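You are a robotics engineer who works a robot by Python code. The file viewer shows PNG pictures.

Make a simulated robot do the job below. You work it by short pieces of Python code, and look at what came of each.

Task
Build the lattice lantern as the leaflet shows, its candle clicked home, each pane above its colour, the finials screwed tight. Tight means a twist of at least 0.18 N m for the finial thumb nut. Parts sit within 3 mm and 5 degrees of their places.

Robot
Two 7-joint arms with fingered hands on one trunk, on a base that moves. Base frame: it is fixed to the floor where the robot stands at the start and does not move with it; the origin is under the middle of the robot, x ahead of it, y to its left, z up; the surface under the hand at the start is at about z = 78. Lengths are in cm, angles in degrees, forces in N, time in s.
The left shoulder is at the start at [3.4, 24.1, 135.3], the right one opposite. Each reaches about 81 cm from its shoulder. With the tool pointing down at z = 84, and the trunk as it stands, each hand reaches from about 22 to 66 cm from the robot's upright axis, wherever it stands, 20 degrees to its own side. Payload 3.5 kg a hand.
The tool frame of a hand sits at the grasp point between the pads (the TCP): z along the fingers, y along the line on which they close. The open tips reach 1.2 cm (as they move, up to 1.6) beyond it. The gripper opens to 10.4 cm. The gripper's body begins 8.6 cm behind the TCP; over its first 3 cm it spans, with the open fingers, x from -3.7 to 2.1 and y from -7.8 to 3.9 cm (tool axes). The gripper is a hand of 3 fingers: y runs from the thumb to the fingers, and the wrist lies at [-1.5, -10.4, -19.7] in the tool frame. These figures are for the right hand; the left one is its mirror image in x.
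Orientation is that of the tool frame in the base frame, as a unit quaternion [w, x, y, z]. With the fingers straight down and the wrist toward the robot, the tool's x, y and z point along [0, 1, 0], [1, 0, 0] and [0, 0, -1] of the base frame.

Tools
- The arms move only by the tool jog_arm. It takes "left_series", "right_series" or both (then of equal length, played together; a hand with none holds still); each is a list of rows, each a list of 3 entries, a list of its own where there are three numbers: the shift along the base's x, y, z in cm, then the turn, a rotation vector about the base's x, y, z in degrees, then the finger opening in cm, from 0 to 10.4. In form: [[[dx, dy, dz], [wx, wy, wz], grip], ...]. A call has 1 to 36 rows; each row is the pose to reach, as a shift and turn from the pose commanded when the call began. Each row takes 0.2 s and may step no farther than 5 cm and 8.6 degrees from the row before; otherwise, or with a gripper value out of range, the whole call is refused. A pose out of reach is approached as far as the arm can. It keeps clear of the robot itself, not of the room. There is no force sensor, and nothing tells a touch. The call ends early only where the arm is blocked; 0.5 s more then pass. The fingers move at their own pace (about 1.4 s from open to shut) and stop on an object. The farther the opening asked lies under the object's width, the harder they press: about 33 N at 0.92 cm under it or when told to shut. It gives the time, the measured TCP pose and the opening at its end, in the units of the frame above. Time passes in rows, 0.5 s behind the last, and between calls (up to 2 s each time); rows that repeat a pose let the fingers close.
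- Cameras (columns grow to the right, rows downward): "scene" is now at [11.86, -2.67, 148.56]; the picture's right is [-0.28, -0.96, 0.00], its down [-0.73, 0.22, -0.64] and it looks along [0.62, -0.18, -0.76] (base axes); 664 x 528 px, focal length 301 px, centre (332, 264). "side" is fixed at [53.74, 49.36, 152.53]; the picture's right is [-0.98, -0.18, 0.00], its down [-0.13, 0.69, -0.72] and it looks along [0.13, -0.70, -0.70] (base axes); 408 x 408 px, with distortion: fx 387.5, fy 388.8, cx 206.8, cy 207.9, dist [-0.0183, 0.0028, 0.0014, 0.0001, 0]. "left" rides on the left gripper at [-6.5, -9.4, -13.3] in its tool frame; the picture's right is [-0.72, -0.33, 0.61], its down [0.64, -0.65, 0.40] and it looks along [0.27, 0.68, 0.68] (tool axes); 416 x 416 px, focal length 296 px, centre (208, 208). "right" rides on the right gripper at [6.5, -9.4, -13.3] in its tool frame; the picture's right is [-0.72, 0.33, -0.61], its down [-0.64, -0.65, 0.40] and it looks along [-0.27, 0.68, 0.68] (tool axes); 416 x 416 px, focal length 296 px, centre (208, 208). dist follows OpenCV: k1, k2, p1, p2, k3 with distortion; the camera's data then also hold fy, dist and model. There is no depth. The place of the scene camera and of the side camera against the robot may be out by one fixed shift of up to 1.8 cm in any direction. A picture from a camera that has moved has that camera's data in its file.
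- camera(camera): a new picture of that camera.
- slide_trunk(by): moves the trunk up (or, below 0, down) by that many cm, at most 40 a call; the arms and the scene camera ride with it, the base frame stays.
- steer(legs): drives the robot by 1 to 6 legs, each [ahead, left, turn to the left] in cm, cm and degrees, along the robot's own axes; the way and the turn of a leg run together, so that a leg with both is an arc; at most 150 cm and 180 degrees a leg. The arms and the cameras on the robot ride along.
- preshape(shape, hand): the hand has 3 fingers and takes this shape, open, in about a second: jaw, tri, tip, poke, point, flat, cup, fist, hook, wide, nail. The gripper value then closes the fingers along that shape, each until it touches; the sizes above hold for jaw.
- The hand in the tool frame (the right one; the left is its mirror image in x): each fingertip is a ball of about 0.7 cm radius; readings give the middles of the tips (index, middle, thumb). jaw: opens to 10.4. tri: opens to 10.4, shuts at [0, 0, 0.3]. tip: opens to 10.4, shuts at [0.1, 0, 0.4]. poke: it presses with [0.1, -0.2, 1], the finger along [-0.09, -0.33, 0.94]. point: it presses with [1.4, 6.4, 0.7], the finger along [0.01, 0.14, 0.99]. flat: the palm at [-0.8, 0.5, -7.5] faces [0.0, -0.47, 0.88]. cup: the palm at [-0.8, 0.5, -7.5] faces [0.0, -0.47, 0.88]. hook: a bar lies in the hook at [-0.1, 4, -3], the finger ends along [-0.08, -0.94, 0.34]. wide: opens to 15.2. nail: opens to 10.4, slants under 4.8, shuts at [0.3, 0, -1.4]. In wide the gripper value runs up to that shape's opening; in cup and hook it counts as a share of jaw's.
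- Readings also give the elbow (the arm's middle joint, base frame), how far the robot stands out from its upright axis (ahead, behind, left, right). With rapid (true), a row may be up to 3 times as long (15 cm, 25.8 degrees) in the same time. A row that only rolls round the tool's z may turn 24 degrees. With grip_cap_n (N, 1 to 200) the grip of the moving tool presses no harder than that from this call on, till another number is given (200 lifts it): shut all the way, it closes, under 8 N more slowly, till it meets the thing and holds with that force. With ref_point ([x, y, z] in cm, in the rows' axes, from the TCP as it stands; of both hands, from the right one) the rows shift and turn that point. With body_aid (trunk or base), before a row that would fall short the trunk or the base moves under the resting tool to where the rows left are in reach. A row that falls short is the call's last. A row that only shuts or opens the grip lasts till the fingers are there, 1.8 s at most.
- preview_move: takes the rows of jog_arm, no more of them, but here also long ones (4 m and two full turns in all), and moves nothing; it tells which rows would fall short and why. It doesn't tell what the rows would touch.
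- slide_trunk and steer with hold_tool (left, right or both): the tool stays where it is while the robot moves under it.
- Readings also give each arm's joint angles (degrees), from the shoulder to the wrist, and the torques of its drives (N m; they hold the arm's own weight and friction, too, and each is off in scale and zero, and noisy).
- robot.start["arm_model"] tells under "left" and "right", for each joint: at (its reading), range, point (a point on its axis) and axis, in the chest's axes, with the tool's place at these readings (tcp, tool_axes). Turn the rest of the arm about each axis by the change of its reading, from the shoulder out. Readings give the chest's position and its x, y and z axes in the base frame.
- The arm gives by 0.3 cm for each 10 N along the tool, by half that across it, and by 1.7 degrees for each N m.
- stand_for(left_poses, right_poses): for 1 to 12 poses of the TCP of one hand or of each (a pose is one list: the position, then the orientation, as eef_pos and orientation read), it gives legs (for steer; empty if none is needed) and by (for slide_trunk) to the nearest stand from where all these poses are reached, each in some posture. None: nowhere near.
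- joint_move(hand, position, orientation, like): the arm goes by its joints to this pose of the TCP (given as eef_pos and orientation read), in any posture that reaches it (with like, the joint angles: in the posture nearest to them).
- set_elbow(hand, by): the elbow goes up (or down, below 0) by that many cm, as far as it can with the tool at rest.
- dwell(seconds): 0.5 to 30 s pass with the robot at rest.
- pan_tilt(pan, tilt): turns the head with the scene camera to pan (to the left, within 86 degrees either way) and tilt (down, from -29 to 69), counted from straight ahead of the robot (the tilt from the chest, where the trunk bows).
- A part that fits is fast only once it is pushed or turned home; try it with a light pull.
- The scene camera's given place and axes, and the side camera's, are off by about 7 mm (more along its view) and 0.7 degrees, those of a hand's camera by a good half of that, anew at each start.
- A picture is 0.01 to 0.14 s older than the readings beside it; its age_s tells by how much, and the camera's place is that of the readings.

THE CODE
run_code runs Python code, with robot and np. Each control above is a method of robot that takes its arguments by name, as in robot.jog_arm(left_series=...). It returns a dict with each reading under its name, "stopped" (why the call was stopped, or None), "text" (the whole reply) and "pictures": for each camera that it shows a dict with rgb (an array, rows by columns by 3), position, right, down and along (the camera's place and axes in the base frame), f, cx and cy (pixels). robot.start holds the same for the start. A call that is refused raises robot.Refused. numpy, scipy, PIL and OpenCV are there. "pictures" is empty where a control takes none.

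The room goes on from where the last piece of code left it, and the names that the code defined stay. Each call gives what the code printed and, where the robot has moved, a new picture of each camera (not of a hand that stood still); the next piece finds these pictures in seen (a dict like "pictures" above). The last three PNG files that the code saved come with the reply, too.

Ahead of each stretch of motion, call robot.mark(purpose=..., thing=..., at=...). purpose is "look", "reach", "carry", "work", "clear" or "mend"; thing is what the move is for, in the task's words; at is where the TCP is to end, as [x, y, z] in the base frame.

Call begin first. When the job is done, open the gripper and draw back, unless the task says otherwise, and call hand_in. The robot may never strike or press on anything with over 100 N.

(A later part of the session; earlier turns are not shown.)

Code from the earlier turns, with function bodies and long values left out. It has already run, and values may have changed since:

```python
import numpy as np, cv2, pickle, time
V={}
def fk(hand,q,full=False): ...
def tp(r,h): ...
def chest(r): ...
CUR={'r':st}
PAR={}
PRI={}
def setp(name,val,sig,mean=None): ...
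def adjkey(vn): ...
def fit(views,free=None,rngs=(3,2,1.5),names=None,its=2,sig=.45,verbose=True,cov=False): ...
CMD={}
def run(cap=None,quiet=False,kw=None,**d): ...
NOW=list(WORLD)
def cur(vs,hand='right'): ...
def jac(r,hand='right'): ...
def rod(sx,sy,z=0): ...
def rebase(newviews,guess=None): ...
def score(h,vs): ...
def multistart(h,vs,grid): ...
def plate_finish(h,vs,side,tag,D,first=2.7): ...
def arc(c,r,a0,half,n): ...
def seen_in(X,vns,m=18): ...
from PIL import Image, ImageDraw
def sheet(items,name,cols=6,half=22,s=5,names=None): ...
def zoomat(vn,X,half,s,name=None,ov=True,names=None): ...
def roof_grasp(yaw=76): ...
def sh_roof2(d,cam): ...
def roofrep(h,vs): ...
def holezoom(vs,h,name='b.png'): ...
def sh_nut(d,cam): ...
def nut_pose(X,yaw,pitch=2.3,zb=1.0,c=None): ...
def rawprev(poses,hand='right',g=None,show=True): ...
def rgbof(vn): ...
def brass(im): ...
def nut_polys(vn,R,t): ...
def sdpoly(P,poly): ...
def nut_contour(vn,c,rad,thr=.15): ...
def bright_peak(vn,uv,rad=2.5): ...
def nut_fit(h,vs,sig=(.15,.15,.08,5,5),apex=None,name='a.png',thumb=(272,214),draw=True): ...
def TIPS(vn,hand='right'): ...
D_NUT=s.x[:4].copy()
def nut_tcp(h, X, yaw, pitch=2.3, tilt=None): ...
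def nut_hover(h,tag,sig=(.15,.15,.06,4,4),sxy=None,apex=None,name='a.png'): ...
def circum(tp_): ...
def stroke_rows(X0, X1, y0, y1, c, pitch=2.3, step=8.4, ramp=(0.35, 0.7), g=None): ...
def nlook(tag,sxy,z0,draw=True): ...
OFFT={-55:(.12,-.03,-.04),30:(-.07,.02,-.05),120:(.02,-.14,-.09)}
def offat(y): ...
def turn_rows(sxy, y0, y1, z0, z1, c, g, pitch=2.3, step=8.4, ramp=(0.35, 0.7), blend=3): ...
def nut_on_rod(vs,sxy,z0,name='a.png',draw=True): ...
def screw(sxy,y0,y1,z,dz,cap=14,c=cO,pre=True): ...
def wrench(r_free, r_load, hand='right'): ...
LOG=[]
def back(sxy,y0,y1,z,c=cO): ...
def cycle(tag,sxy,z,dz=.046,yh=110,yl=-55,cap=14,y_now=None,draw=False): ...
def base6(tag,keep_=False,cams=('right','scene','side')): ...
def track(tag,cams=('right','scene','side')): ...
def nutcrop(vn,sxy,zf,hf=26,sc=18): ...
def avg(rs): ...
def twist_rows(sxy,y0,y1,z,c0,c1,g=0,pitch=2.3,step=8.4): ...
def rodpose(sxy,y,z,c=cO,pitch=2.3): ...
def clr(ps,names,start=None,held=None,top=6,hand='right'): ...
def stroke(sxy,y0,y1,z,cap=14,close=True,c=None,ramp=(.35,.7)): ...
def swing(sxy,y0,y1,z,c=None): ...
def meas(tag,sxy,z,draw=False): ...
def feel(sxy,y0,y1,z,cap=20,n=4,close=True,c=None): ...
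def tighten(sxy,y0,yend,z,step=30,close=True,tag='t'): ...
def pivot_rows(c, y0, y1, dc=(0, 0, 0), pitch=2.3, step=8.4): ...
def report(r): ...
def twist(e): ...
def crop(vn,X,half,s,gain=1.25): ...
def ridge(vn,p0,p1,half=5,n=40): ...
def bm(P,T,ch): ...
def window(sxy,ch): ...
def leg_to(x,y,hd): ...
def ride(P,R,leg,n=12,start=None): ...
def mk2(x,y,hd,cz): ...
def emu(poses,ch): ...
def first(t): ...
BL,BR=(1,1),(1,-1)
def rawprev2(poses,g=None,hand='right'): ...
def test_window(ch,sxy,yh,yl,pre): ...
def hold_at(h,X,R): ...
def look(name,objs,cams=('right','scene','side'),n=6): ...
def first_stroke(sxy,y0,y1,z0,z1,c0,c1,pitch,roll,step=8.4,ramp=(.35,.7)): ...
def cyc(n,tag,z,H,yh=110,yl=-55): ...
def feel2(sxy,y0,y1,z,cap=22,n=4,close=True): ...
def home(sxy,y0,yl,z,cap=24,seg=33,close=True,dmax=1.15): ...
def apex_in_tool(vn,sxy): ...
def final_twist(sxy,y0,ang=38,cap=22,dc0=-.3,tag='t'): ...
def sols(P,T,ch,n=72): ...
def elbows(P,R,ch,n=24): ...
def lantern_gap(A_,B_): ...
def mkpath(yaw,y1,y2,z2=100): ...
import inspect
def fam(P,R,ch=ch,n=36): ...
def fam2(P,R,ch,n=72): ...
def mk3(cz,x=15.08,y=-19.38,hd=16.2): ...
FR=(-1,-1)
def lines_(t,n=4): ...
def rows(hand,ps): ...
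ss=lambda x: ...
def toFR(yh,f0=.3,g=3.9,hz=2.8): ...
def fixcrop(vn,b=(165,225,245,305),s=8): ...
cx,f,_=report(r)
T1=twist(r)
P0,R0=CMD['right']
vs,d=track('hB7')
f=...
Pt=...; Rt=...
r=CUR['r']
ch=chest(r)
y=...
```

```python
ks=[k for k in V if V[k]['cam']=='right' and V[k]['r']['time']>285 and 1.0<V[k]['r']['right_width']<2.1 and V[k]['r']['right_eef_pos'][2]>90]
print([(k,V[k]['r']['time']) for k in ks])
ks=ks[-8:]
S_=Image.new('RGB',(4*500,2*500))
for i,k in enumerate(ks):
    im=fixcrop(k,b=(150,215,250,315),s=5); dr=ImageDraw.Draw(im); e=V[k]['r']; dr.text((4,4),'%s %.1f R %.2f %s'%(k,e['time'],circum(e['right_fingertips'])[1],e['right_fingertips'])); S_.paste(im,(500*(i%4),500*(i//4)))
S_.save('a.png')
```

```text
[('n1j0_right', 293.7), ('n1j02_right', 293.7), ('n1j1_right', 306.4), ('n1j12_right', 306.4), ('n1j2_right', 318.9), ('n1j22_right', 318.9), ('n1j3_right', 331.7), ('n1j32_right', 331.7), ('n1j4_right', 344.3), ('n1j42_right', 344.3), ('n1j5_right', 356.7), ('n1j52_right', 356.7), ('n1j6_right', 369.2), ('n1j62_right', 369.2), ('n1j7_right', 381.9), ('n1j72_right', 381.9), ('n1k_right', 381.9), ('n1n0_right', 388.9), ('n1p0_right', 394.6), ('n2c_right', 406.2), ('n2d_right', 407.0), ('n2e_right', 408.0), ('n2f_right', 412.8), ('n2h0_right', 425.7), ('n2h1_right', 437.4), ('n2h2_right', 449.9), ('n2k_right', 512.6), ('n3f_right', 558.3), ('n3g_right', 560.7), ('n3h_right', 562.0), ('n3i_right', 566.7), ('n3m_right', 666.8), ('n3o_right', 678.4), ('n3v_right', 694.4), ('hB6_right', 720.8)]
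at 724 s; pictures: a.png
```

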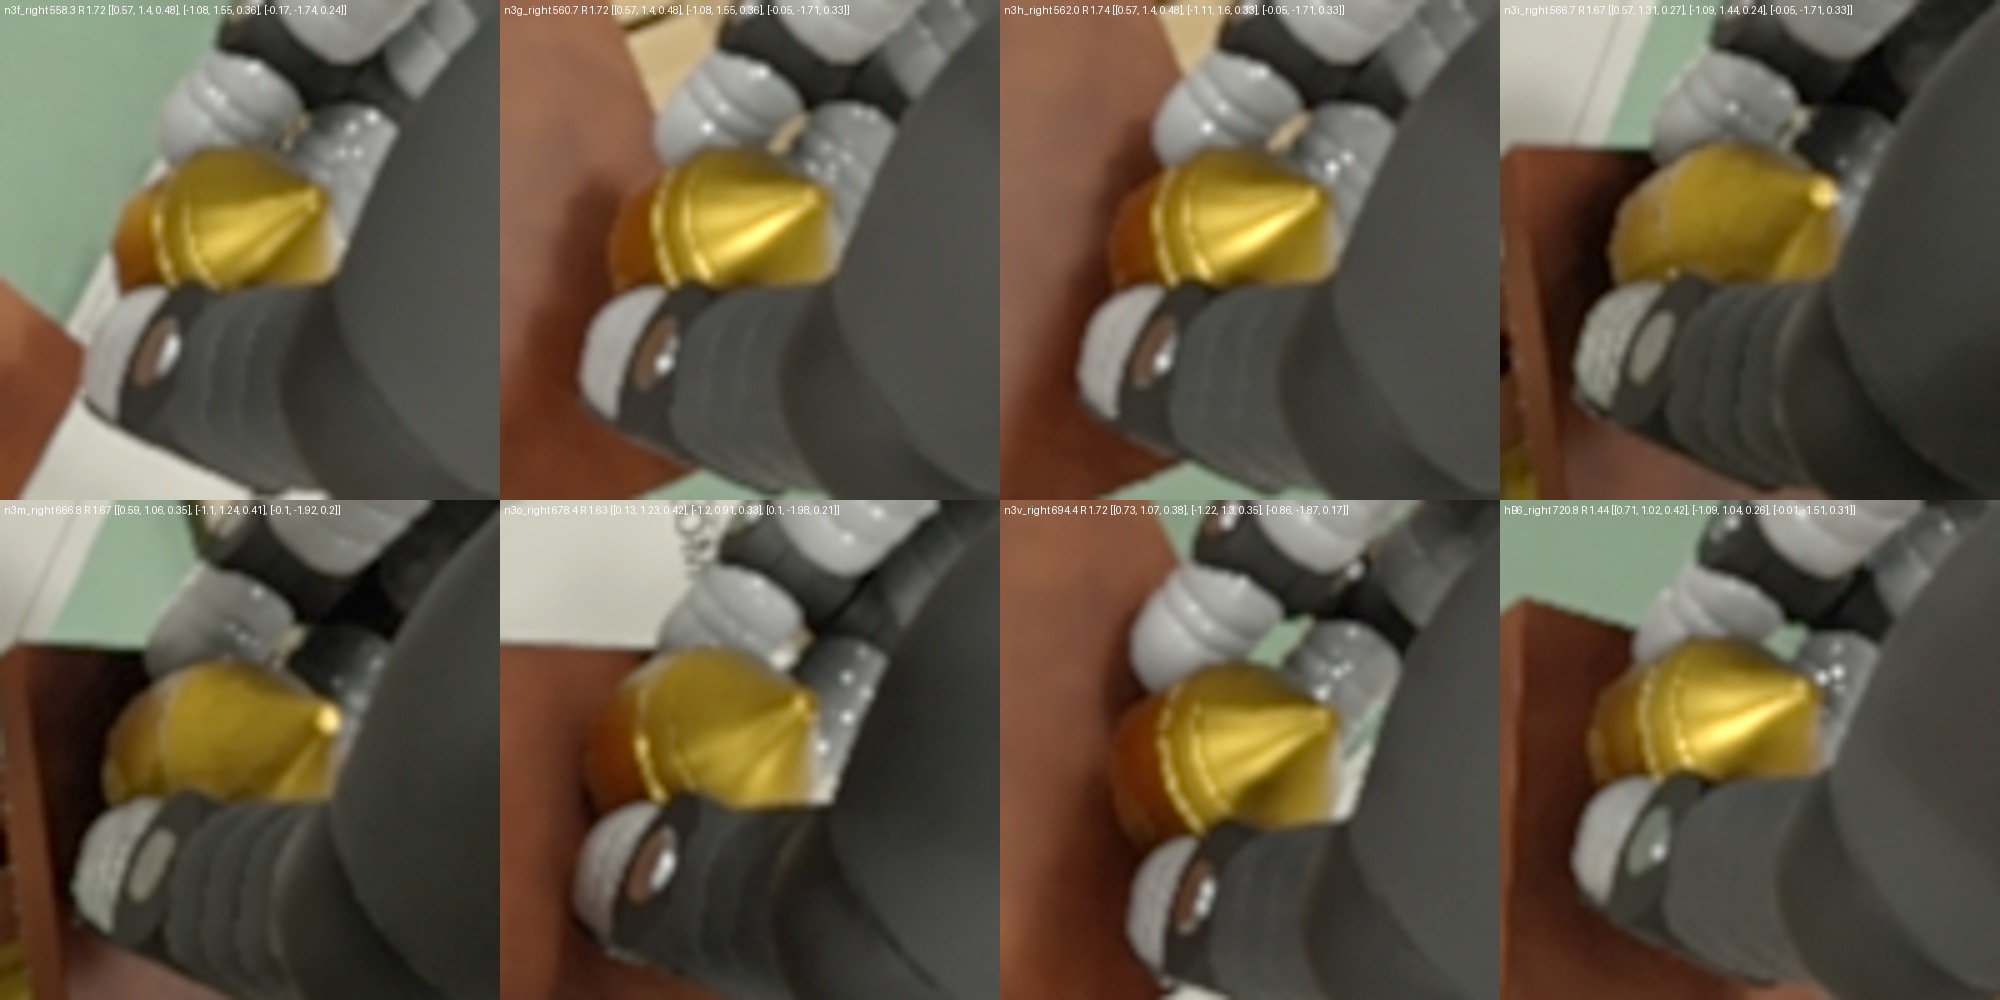

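```python
def coef(e):
    P,R=tp(e,'right'); J=jac(e,'right'); A=R.T@np.linalg.inv(J[4:,3:]); c=circum(e['right_fingertips'])[0]; r_=np.array([1.5+c[0],10.4+c[1],20.0]); return r_@A/20.4,A
for e in LOG:
    if 'right_joint angles' in e and (e['time']>714 or e['time'] in(394.6,396.4,388.9,528.8,530.3,534.1,534.8,536.3,703.8,704.5,706.0,532.8,527.5)):
        k,A=coef(e); print(e['time'],'w',e['right_width'],'tau',e['right_joint torques'],'coef',k.round(2),'T',np.round(twist(e),2),'J567',np.round(e['right_joint angles'][4:]))
# scale errors, from all light grips on a free-running finial and all open-hand readings
X=[];Y=[]
for e in LOG:
    if 'right_joint angles' in e and e['time']>255:
        P,R=tp(e,'right')
        if P[2]>95 and R[2,2]<-.99 and 1.3<e['right_width']<4.5 and abs(e['right_joint angles'][5])>28 and abs(e['right_fingertips'][2][0])<.2:
            k,A=coef(e); tau=np.array(e['right_joint torques'][4:]); X.append(np.r_[k*tau,k,1,e['right_width']<2.2]); Y.append(twist(e)[0])
X=np.array(X);Y=np.array(Y); lam=np.diag([.045/.06]*3+[.045/.1]*3+[.045/.1]*2)
w=np.linalg.lstsq(np.vstack([X,lam]),np.r_[Y,np.zeros(8)],rcond=None)[0]; print(len(Y),w.round(3),'rms',Y.std().round(3),(Y-X@w).std().round(3))
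for e in LOG:
    if 'right_joint angles' in e and e['time'] in(388.9,394.6,512.6,520.7,528.8,534.1,534.8,694.4,703.8,704.5,717.0,720.8,722.3):
        k,A=coef(e); tau=np.array(e['right_joint torques'][4:]); print(e['time'],'T corrected %.2f'%(twist(e)[0]-np.r_[k*tau,k,1,0]@w))
```

```text
388.9 w 1.42 tau [3.8, 11.84, 3.37, -1.21, -0.32, -1.55, -0.23] coef [ 0.17 -0.17  0.96] T [ 0.2  -6.45] J567 [ 25. -40. 104.]
394.6 w 1.22 tau [3.97, 11.88, 4.34, 0.75, -0.51, -2.44, -0.18] coef [ 0.07 -0.17  1.09] T [ 0.39 -9.72] J567 [ 34. -89. 100.]
396.4 w 4.05 tau [5.29, 9.67, 5.5, 2.05, -0.76, -0.04, -0.16] coef [ 0.08 -0.17  1.09] T [-0.02 -0.01] J567 [ 34. -89. 101.]
527.5 w 1.13 tau [-0.28, 8.05, 6.24, 1.67, -0.61, 0.25, -0.32] coef [-0.23 -0.03  1.21] T [-0.04 -3.11] J567 [ 74. -56.  -8.]
528.8 w 0.98 tau [-0.62, 6.49, 7.24, 1.12, -1.72, -0.65, -0.28] coef [-0.13 -0.15  1.13] T [ 0.2  -7.77] J567 [ 42. -68.  41.]
530.3 w 3.96 tau [1.16, 8.4, 5.7, 3.27, -0.44, 0.5, -0.14] coef [-0.11 -0.16  1.13] T [ 0.02 -0.34] J567 [ 42. -68.  40.]
532.8 w 1.13 tau [0.41, 7.98, 4.79, 3.61, 0.3, 0.84, -0.06] coef [-0.11 -0.17  1.13] T [-0.03  3.09] J567 [ 42. -68.  40.]
534.1 w 1.0 tau [3.53, 10.21, 5.21, 4.09, -0.51, 0.07, 0.05] coef [ 0.01 -0.2   1.08] T [0.25 0.03] J567 [ 26. -93.  77.]
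534.8 w 1.01 tau [3.5, 8.71, 4.13, 5.77, 0.82, 2.49, 0.27] coef [ 0.03 -0.22  1.08] T [ 0.01 11.31] J567 [ 26. -93.  77.]
536.3 w 4.22 tau [1.79, 8.95, 5.45, 2.99, -0.72, 0.25, -0.2] coef [ 0.02 -0.19  1.09] T [-0.06 -0.23] J567 [ 26. -93.  77.]
703.8 w 0.84 tau [10.08, 1.37, 3.27, 0.09, 0.07, -1.26, -0.11] coef [ 0.19 -0.05  1.09] T [ 0.17 -3.09] J567 [ 77. -92. 149.]
704.5 w 0.72 tau [10.57, 0.92, 3.11, -0.03, 0.95, -1.73, -0.01] coef [ 0.19 -0.01  1.12] T [ 0.4  -5.86] J567 [ 90. -98. 161.]
706.0 w 3.82 tau [12.46, 1.8, 4.9, -0.36, -0.45, -0.54, -0.16] coef [0.2  0.01 1.12] T [-0.05  0.67] J567 [ 91. -99. 161.]
715.7 w 3.21 tau [5.97, 5.74, 4.22, 0.98, 0.27, -0.1, -0.16] coef [-0.03  0.19  1.11] T [ 0.01 -0.44] J567 [ 136.  -53. -103.]
717.0 w 0.78 tau [7.45, 6.13, 6.15, -0.08, 0.4, 1.71, -0.42] coef [-0.    0.2   1.09] T [ 0.09 -8.58] J567 [ 135.  -53. -103.]
719.1 w 3.55 tau [6.35, 6.31, 4.55, 0.79, 0.42, -0.11, -0.18] coef [-0.02  0.19  1.1 ] T [-0.01 -0.65] J567 [ 136.  -53. -103.]
720.8 w 1.2 tau [6.53, 6.25, 4.52, 0.99, 0.1, 0.37, -0.26] coef [-0.03  0.2   1.1 ] T [ 0.   -2.46] J567 [ 136.  -52. -103.]
722.3 w 0.23 tau [7.05, 9.67, 7.05, -0.56, -0.24, 2.53, -0.51] coef [-0.18  0.17  1.24] T [  0.06 -10.98] J567 [127. -34. -76.]
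723.7 w 3.85 tau [4.6, 9.76, 4.41, 1.55, 0.2, 0.06, -0.13] coef [-0.2   0.16  1.26] T [ 0.03 -0.03] J567 [127. -34. -76.]
107 [ 0.1   0.19  0.1  -0.03  0.06  0.    0.02  0.03] rms 0.053 0.042
388.9 T corrected 0.17
394.6 T corrected 0.32
512.6 T corrected 0.15
520.7 T corrected 0.14
528.8 T corrected 0.17
534.1 T corrected 0.23
534.8 T corrected 0.06
694.4 T corrected 0.12
703.8 T corrected 0.15
704.5 T corrected 0.36
717.0 T corrected 0.04
720.8 T corrected -0.02
722.3 T corrected -0.00
at 724 s; pictures: none, as the robot has not moved
```

```python
for tag in ('up0','hB2','hB3','hB5','hB7'):
    for nm_,s_ in (('A',(-1,1)),('B',FR),('D',BL)):
        if tag!='up0' and nm_!='B': continue
        vs_=[tag+'_'+c for c in ('right','scene','side')]
        print(tag,nm_,end=' '); nut_on_rod(vs_,s_,16.05,name='a.png',draw=(tag=='hB7'))
        print('      hand cam only',end=' '); nut_on_rod(vs_[:1],s_,16.05,draw=False)
S_=Image.new('RGB',(1800,1200))
for i,(k,X,hf,sc) in enumerate([('up0_side',rod(*FR,17.3),15,20),('up0_side',rod(-1,1,17.3),15,20),('up0_side',rod(*BL,17.3),15,20),('up0_scene',rod(*FR,17.3),15,20),('up0_scene',rod(-1,1,17.3),15,20),('up0_right',rod(*FR,17.3),30,10)]):
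    S_.paste(crop(k,X,hf,sc),(600*(i%3),600*(i//3)))
S_.save('b.png')
```

```text
up0 A Traceback (most recent call last):
  File "code261", line 5, in <module>
    print(tag,nm_,end=' '); nut_on_rod(vs_,s_,16.05,name='a.png',draw=(tag=='hB7'))
                            ~~~~~~~~~~^^^^^^^^^^^^^^^^^^^^^^^^^^^^^^^^^^^^^^^^^^^^^
  File "code147", line 6, in nut_on_rod
    P=nut_contour(v,c,rad+2); sd=np.minimum(*[sdpoly(P,q) for q in pl]) if len(P) else np.zeros(0)
  File "code135", line 14, in nut_contour
    sub=im[v0:v0+n,u0:u0+n]; S_=6; big=cv2.resize(sub.astype(np.float32),None,fx=S_,fy=S_,interpolation=cv2.INTER_CUBIC)
                                       ~~~~~~~~~~^^^^^^^^^^^^^^^^^^^^^^^^^^^^^^^^^^^^^^^^^^^^^^^^^^^^^^^^^^^^^^^^^^^^^^^
cv2.error: OpenCV(4.12.0) /io/opencv/modules/imgproc/src/resize.cpp:4208: error: (-215:Assertion failed) !ssize.empty() in function 'resize'
at 724 s; pictures: none, as the robot has not moved
```

```python
for tag in ('up0','hB2','hB3','hB5','hB7'):
    for nm_,s_ in (('A',(-1,1)),('B',FR),('D',BL)):
        if tag!='up0' and nm_!='B': continue
        vs_=[tag+'_'+c for c in ('right','scene','side')]
        for sub in (vs_[:1],vs_[1:]):
            try: print(tag,nm_,[V[v]['cam'] for v in sub],end=' '); nut_on_rod(sub,s_,16.05,draw=False)
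            except Exception as e: print('not seen')
nut_on_rod(['hB7_right','up0_scene','up0_side'],FR,16.05,name='a.png')
S_=Image.new('RGB',(1800,1200))
for i,(k,X,hf,sc) in enumerate([('up0_side',rod(*FR,17.3),15,20),('up0_side',rod(-1,1,17.3),15,20),('up0_side',rod(*BL,17.3),15,20),('up0_scene',rod(*FR,17.3),15,20),('up0_scene',rod(-1,1,17.3),15,20),('up0_right',rod(*FR,17.3),30,10)]):
    S_.paste(crop(k,X,hf,sc),(600*(i%3),600*(i//3)))
S_.save('b.png')
```

```text
up0 A ['right'] not seen
up0 A ['scene', 'side'] foot over roof -0.128 [35, 18]
up0 B ['right'] foot over roof 0.133 [48]
up0 B ['scene', 'side'] foot over roof 0.193 [41, 25]
up0 D ['right'] foot over roof 0.237 [105]
up0 D ['scene', 'side'] foot over roof 0.059 [32, 24]
hB2 B ['right'] foot over roof -0.068 [81]
hB2 B ['scene', 'side'] foot over roof 0.283 [2, 28]
hB3 B ['right'] foot over roof -0.037 [98]
hB3 B ['scene', 'side'] foot over roof 0.228 [0, 19]
hB5 B ['right'] foot over roof 0.117 [94]
hB5 B ['scene', 'side'] foot over roof 0.085 [1, 17]
hB7 B ['right'] foot over roof 0.148 [118]
hB7 B ['scene', 'side'] foot over roof -0.047 [27, 0]
foot over roof 0.151 [119, 41, 24]
at 724 s; pictures: a.png, b.png
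```

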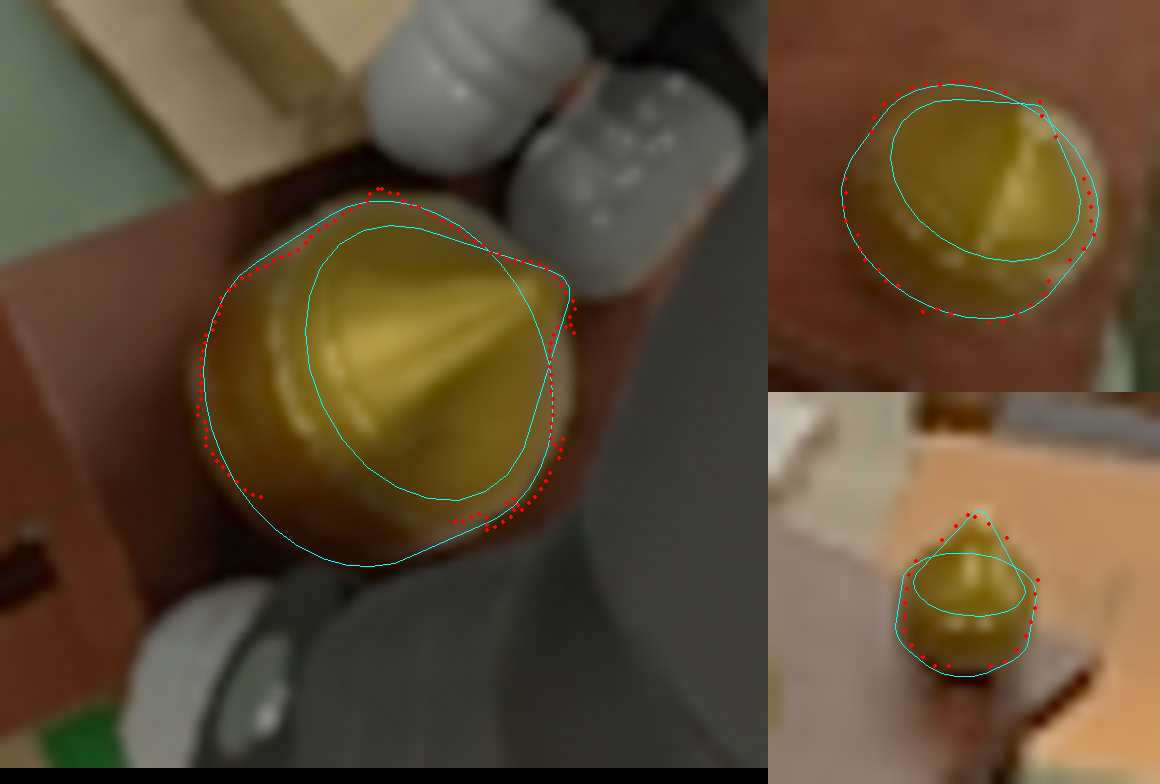

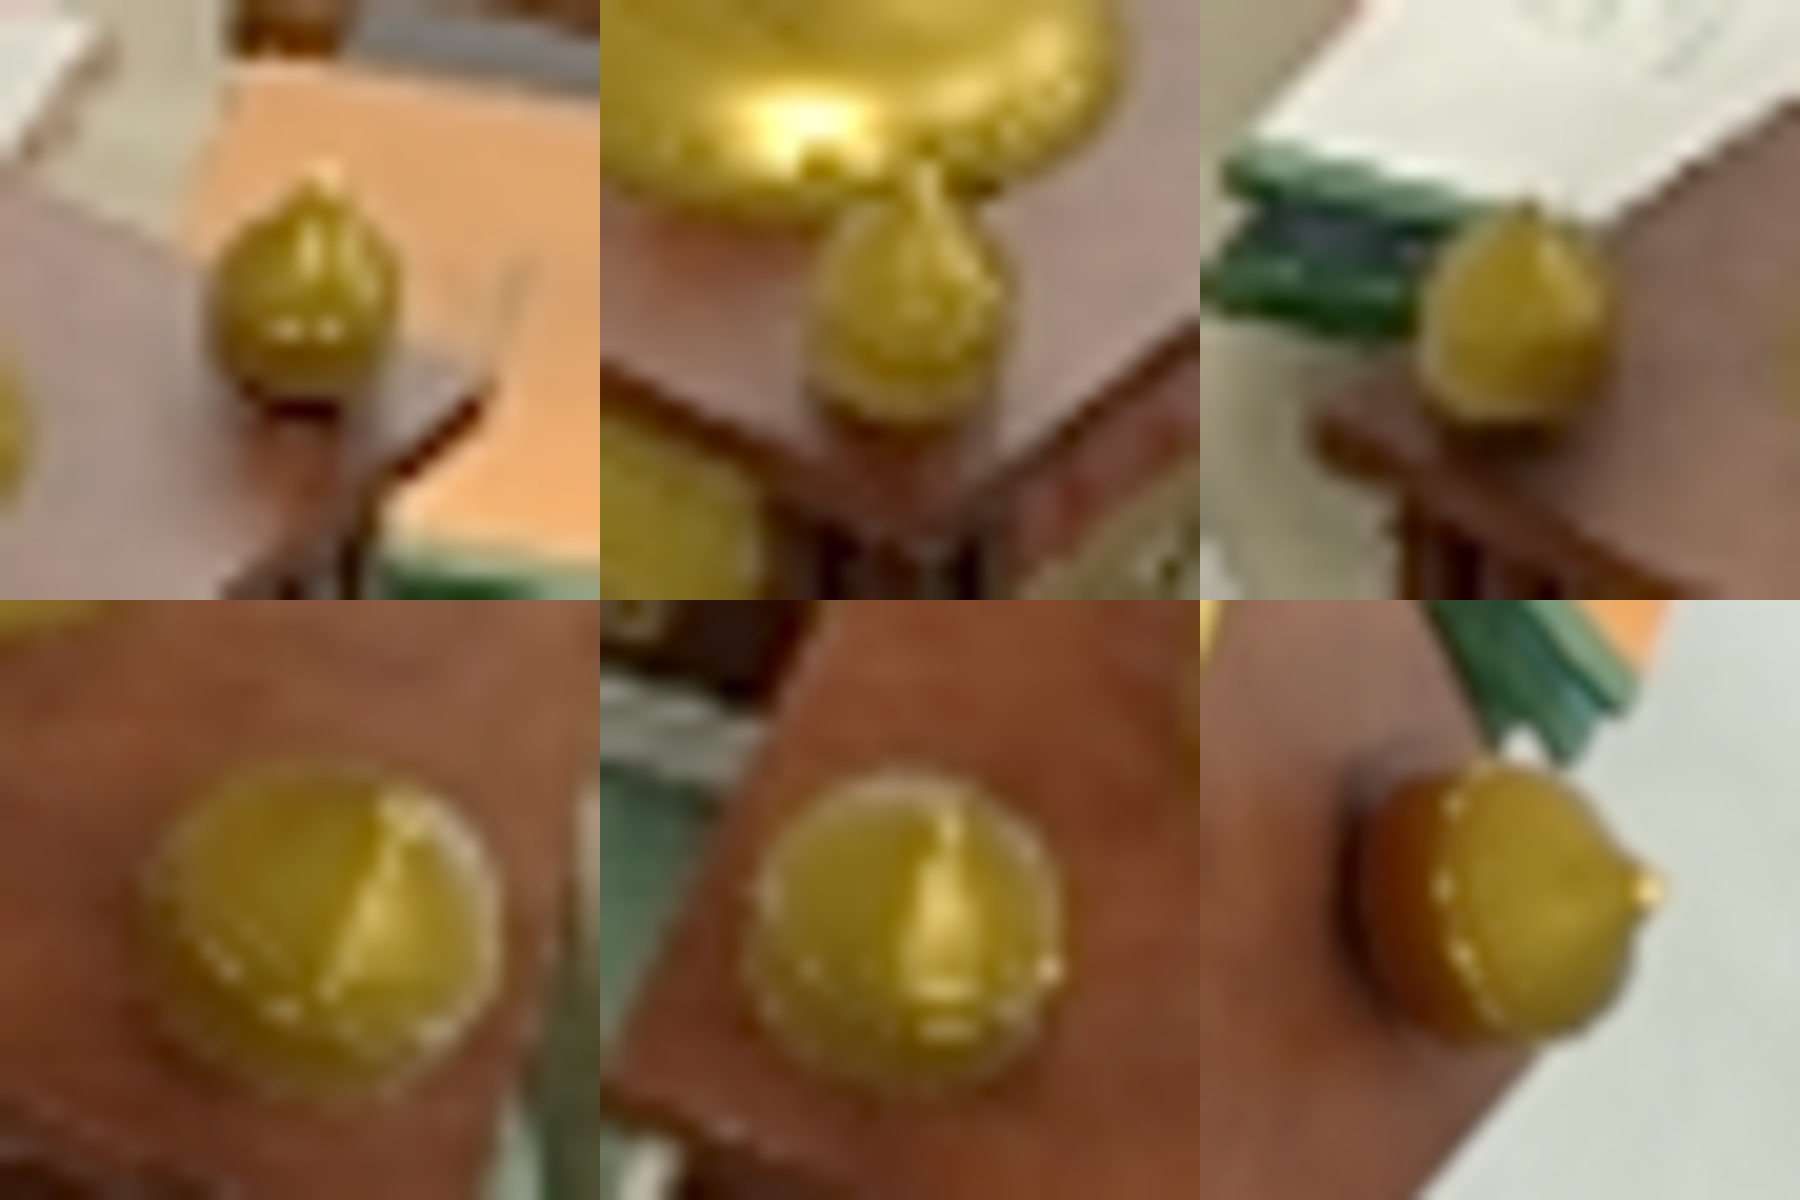

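```python
OFFT_BL=dict(OFFT); OFFT.clear(); OFFT.update({94:(-.1,-.21,.12),125:(-.15,-.26,.15),150:(-.15,-.26,.15)})
P0,R0=CMD['right']; ps=turn_rows(FR,94,149,16.05,16.05,np.array([-.17,-.15,.33]),3.8,blend=6); ps[-1]=(ps[-1][0],ps[-1][1],3.3)
print(first(robot.preview_move(right_series=rows('right',ps))['text'])); c_=clr(ps,[n for n in NOW if n!='NB'])
print(first(rawprev2([p[:2] for p in ps]+[rodpose(FR,y,16.05) for y in (118,98)])))
robot.mark(purpose='reach',thing='finial',at=[float(x) for x in ps[-1][0].round(1)])
r=run(right=ps,quiet=True); print(r['stopped'],r['right_joint angles'],r['right_fingertips'],np.round(twist(r),2))
vs,d=track('hB8'); Pt,Rt=cur(vs); print('rod in tool',(Rt.T@(rod(*FR,17.05)-Pt)).round(2)); print(apex_in_tool(vs[0],FR))
S_=Image.new('RGB',(3*640,640))
for i,k in enumerate(['n3z_right','hB3_right','hB8_right']):
    im=fixcrop(k,s=8); dr=ImageDraw.Draw(im); dr.text((4,4),k); dr.line([(0,(256-225)*8),(640,(256-225)*8)],fill=(0,255,255)); dr.line([((210-165)*8,0),((210-165)*8,640)],fill=(0,255,255)); S_.paste(im,(640*i,0))
S_.save('a.png')
```

```text
every row is in reach
clear: [('RF', (0.06, 'thumb', 5)), ('Q_FR', (1.01, 'thumb', 3)), ('PR', (1.09, 'thumb', 9)), ('base', (1.23, 'thumb', 3)), ('PF', (1.35, 'fing', 1)), ('LR', (5.09, 'thumb', 9))]
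every row is in reach
None [-56.9, 118.3, 26.8, 109.8, 137.2, -62.5, -118.8] [[0.64, 2.1, 0.3], [-1.04, 2.35, 0.35], [0.06, -2.05, 0.19]] [-0.03 -0.27]
fine right [ 51.32 -41.17  98.44] -cmd [ 0.09 -0.    0.1 ] [ 0.2   0.05 -0.04]
  lantern [ 59.15 -39.1  -29.  ] shift [ 0.01  0.02 -0.08] true-cmd [-0.01 -0.15  0.16]
rod in tool [-0.01 -0.09  0.34]
(array([207.5, 254.1]), array([ 0.19, -0.33,  0.33]))
at 726 s; pictures: scene, right, side, a.png
```

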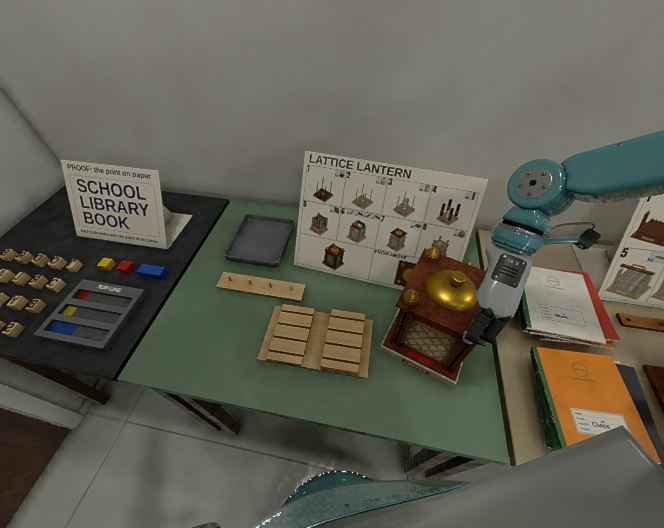

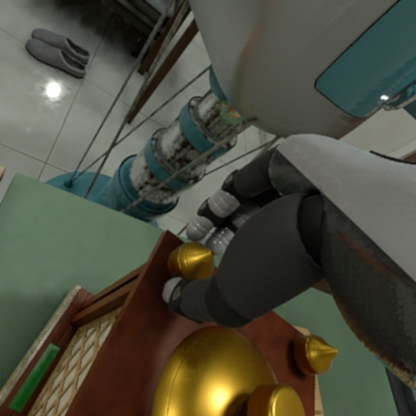

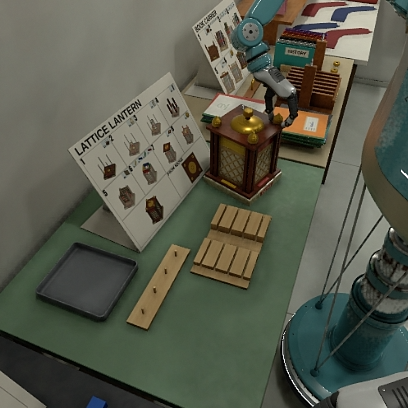

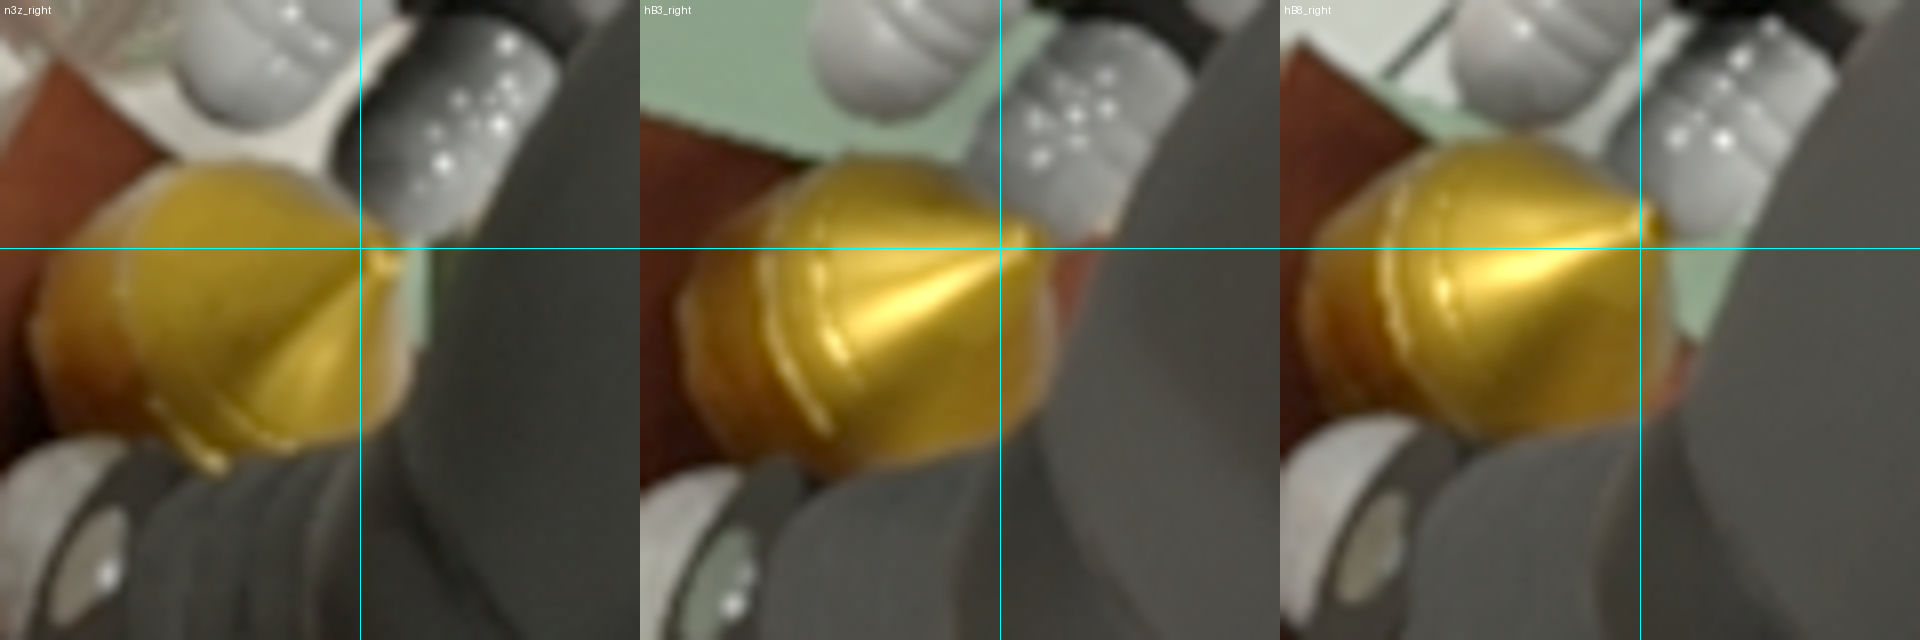

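```python
P0,R0=CMD['right']; Pc=P0+R0@[.08,.06,0]
robot.mark(purpose='work',thing='finial',at=[float(x) for x in Pc.round(1)])
r=run(right=[(Pc,R0,0),(Pc,R0,0)],cap=14,quiet=True); report(r); print(r['right_width'],'R %.2f'%circum(r['right_fingertips'])[1],np.round(twist(r),2))
vs=look('hB9',NOW); fit(vs,free=lambda k:k.startswith('adj'),rngs=(4,2.5,1.5,1.2),verbose=False); Pt,Rt=cur(vs); print('rod in tool',(Rt.T@(rod(*FR,17.05)-Pt)).round(2)); print(apex_in_tool(vs[0],FR))
S_=Image.new('RGB',(3*600,600))
for i,k in enumerate(['n3m_right','hB6_right','hB9_right']):
    im=fixcrop(k,b=(150,215,250,315),s=6); dr=ImageDraw.Draw(im); dr.text((4,4),k); S_.paste(im,(600*i,0))
S_.save('a.png')
```

```text
t 727.9 centre [-0.11 -0.17] [[0.59, 1.42, 0.43], [-1.15, 1.22, 0.42], [0.05, -1.9, 0.15]] lag [ 0.12  0.   -0.08] -0.28 [8.82, 4.42, 4.57, -0.4, 0.04, -0.05, -0.23] None
1.74 R 1.74 [-0.03 -0.78]
fine right [ 51.3  -41.34  98.42] -cmd [ 0.17 -0.14  0.07] [ 0.11  0.1  -0.04]
rod in tool [-0.14 -0.16  0.33]
(array([208.8, 256.3]), array([ 0.06, -0.4 ,  0.32]))
at 728 s; pictures: scene, right, side, a.png
```

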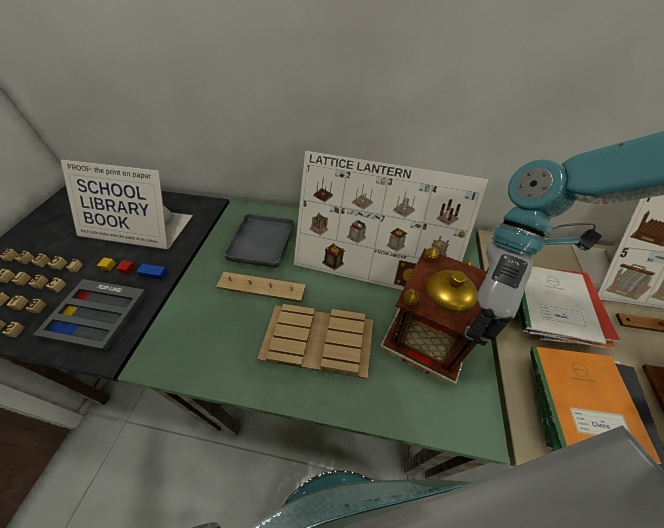

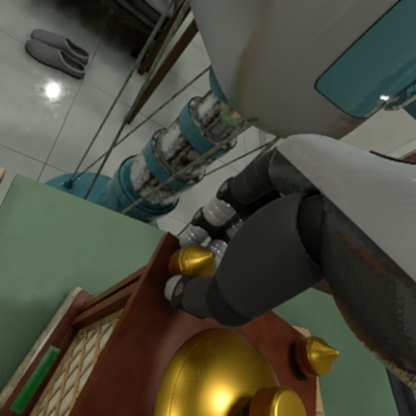

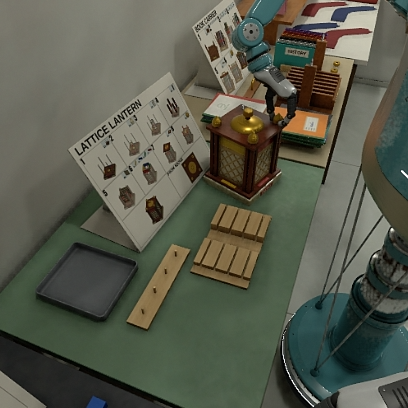

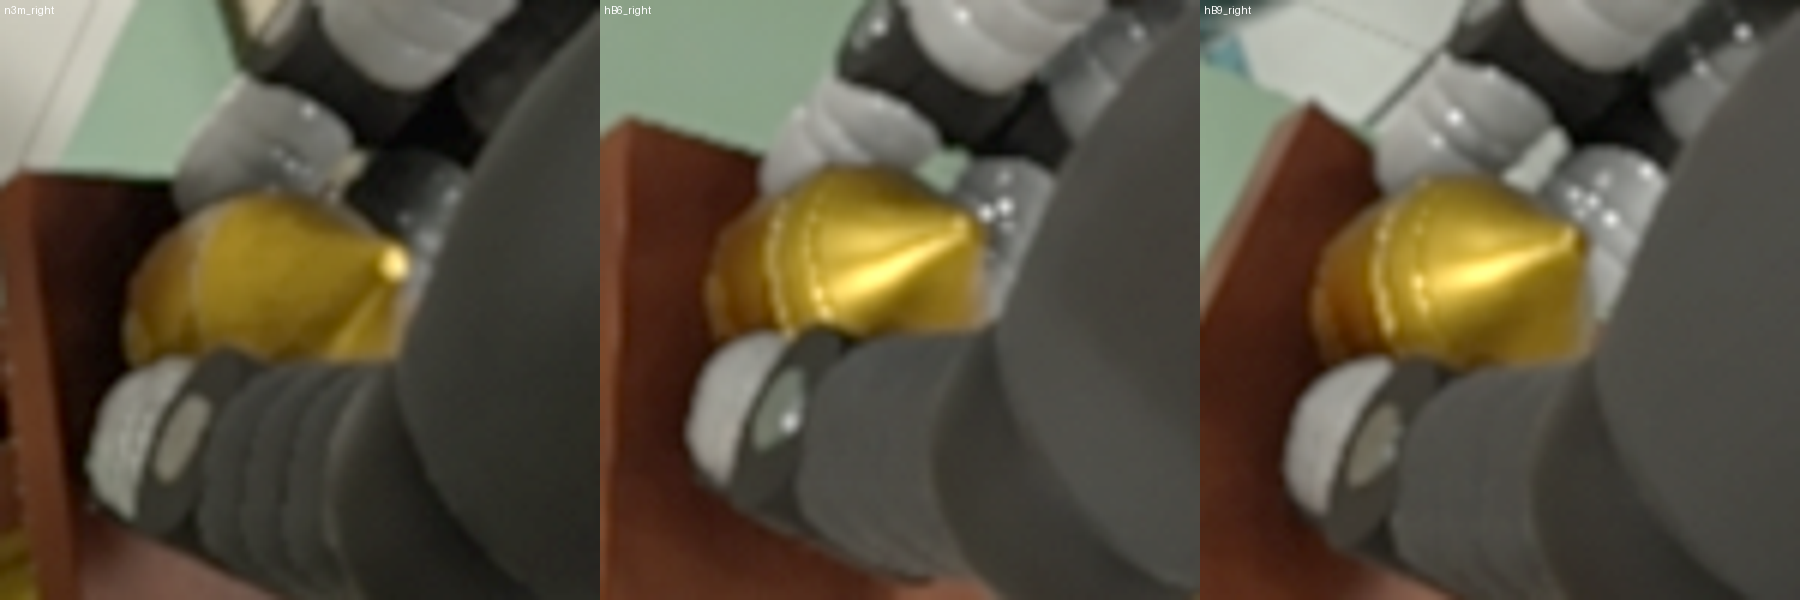

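```python
y=149
r=run(right=pivot_rows([-.2,-.12,.33],y,y-32,dc=(-.05,0,0)),cap=200,quiet=True); y-=32; cx,f,_=report(r); T1=twist(r); print('  twist',np.round(T1,2),r['right_width'],'R %.2f'%circum(f)[1],r['right_joint angles'])
if not r['stopped'] and T1[0]<.33 and -.76<cx[0]<0 and f[2][0]>-1.0 and T1[1]>-9:
    r=run(right=pivot_rows([-.45,-.19,.33],y,y-21,dc=(-.05,0,0),step=25),kw=dict(rapid=True),quiet=True); y-=21; report(r); print('  twist',np.round(twist(r),2),r['right_width'],r['right_joint angles'])
P0,R0=CMD['right']; robot.mark(purpose='clear',thing='finial',at=[float(x) for x in P0.round(1)])
r=run(right=[(P0,R0,3.9)],quiet=True); print(np.round(twist(r),2),r['right_joint torques'],r['right_width'],r['right_joint angles'],r['right_elbow'])
vs,d=track('hBa'); Pt,Rt=cur(vs); print('rod in tool',(Rt.T@(rod(*FR,17.05)-Pt)).round(2)); print(apex_in_tool(vs[0],FR))
```

```text
t 729.2 centre [-0.64  0.18] [[0.6, -0.44, -0.1], [-1.09, 1.5, 0.44], [-1.4, -0.98, -0.05]] lag [ 0.55 -0.33 -0.12] -0.03 [7.14, 6.93, 6.85, 1.61, 0.63, 2.54, -0.41] None
  twist [  0.18 -11.67] 0.7 R 1.39 [-41.9, 103.1, 14.4, 117.0, 132.3, -50.5, -94.7]
[-0.22  9.51] [3.5, 6.2, 0.78, 2.44, -0.43, -2.38, -0.06] 4.13 [-42.5, 103.9, 15.1, 117.0, 132.7, -48.9, -94.4] [41.34, -67.32, 133.38]
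fine right [ 51.51 -41.01  98.48] -cmd [0.46 0.1  0.13] [ 0.14 -0.18 -0.8 ]
  lantern [ 59.05 -39.02 -28.75] shift [-0.1   0.08  0.25] true-cmd [0.15 0.31 0.15]
rod in tool [ 0.23 -0.47  0.32]
(array([208.6, 258.7]), array([ 0.02, -0.54,  0.32]))
at 731 s; pictures: scene, right, side
```

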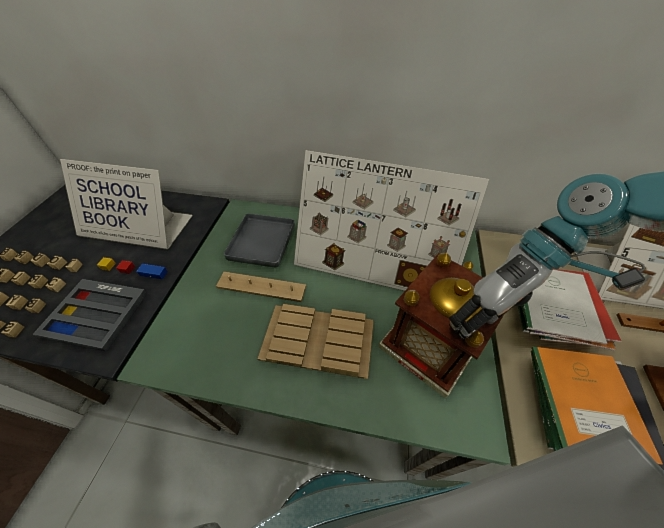

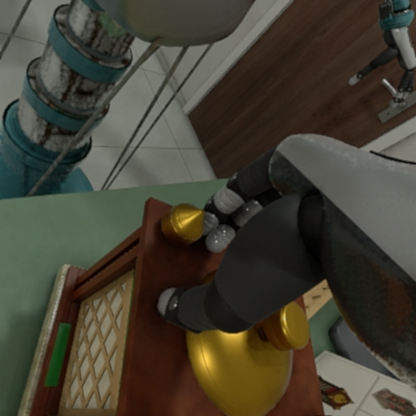

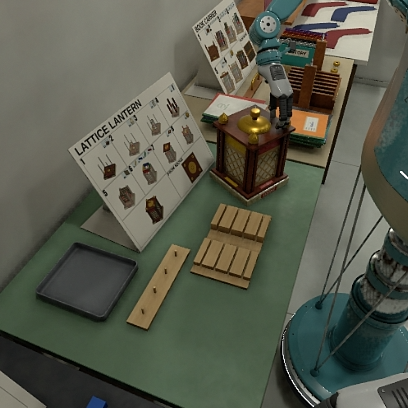

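```python
S_=Image.new('RGB',(1800,1200))
def pc(k,b,s): return Image.fromarray((np.clip(rgbof(k)/255*1.3,0,1)**.7*255).astype(np.uint8)).crop(b).resize(((b[2]-b[0])*s,(b[3]-b[1])*s),Image.BICUBIC)
for i,t_ in enumerate(('hB9','hBa')):
    S_.paste(pc(t_+'_scene',(370,245,520,395),4),(0,600*i)); S_.paste(pc(t_+'_side',(175,75,325,225),4),(600,600*i)); S_.paste(pc(t_+'_right',(120,160,320,360),3),(1200,600*i))
S_.save('a.png'); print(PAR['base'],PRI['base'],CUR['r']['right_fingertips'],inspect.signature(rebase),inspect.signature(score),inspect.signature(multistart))
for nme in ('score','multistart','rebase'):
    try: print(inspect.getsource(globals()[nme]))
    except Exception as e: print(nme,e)
```

```text
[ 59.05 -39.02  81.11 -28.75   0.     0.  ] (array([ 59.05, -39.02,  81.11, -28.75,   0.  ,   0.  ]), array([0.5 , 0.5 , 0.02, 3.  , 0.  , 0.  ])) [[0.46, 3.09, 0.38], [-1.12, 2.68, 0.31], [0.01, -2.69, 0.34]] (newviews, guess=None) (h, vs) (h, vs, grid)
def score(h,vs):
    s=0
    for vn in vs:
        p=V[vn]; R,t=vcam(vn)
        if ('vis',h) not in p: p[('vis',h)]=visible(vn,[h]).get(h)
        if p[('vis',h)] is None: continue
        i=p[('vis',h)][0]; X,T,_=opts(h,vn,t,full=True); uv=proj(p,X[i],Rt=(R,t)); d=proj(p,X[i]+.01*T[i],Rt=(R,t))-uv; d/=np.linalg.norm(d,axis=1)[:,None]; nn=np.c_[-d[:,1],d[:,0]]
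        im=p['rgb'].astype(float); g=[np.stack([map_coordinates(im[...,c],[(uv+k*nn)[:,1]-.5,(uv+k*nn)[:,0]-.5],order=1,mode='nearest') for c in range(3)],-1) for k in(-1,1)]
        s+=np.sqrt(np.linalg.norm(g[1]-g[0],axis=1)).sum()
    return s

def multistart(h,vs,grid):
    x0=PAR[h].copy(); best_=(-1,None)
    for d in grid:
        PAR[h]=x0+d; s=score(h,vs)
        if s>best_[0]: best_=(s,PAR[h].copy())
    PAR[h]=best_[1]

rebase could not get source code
at 731 s; pictures: a.png
```

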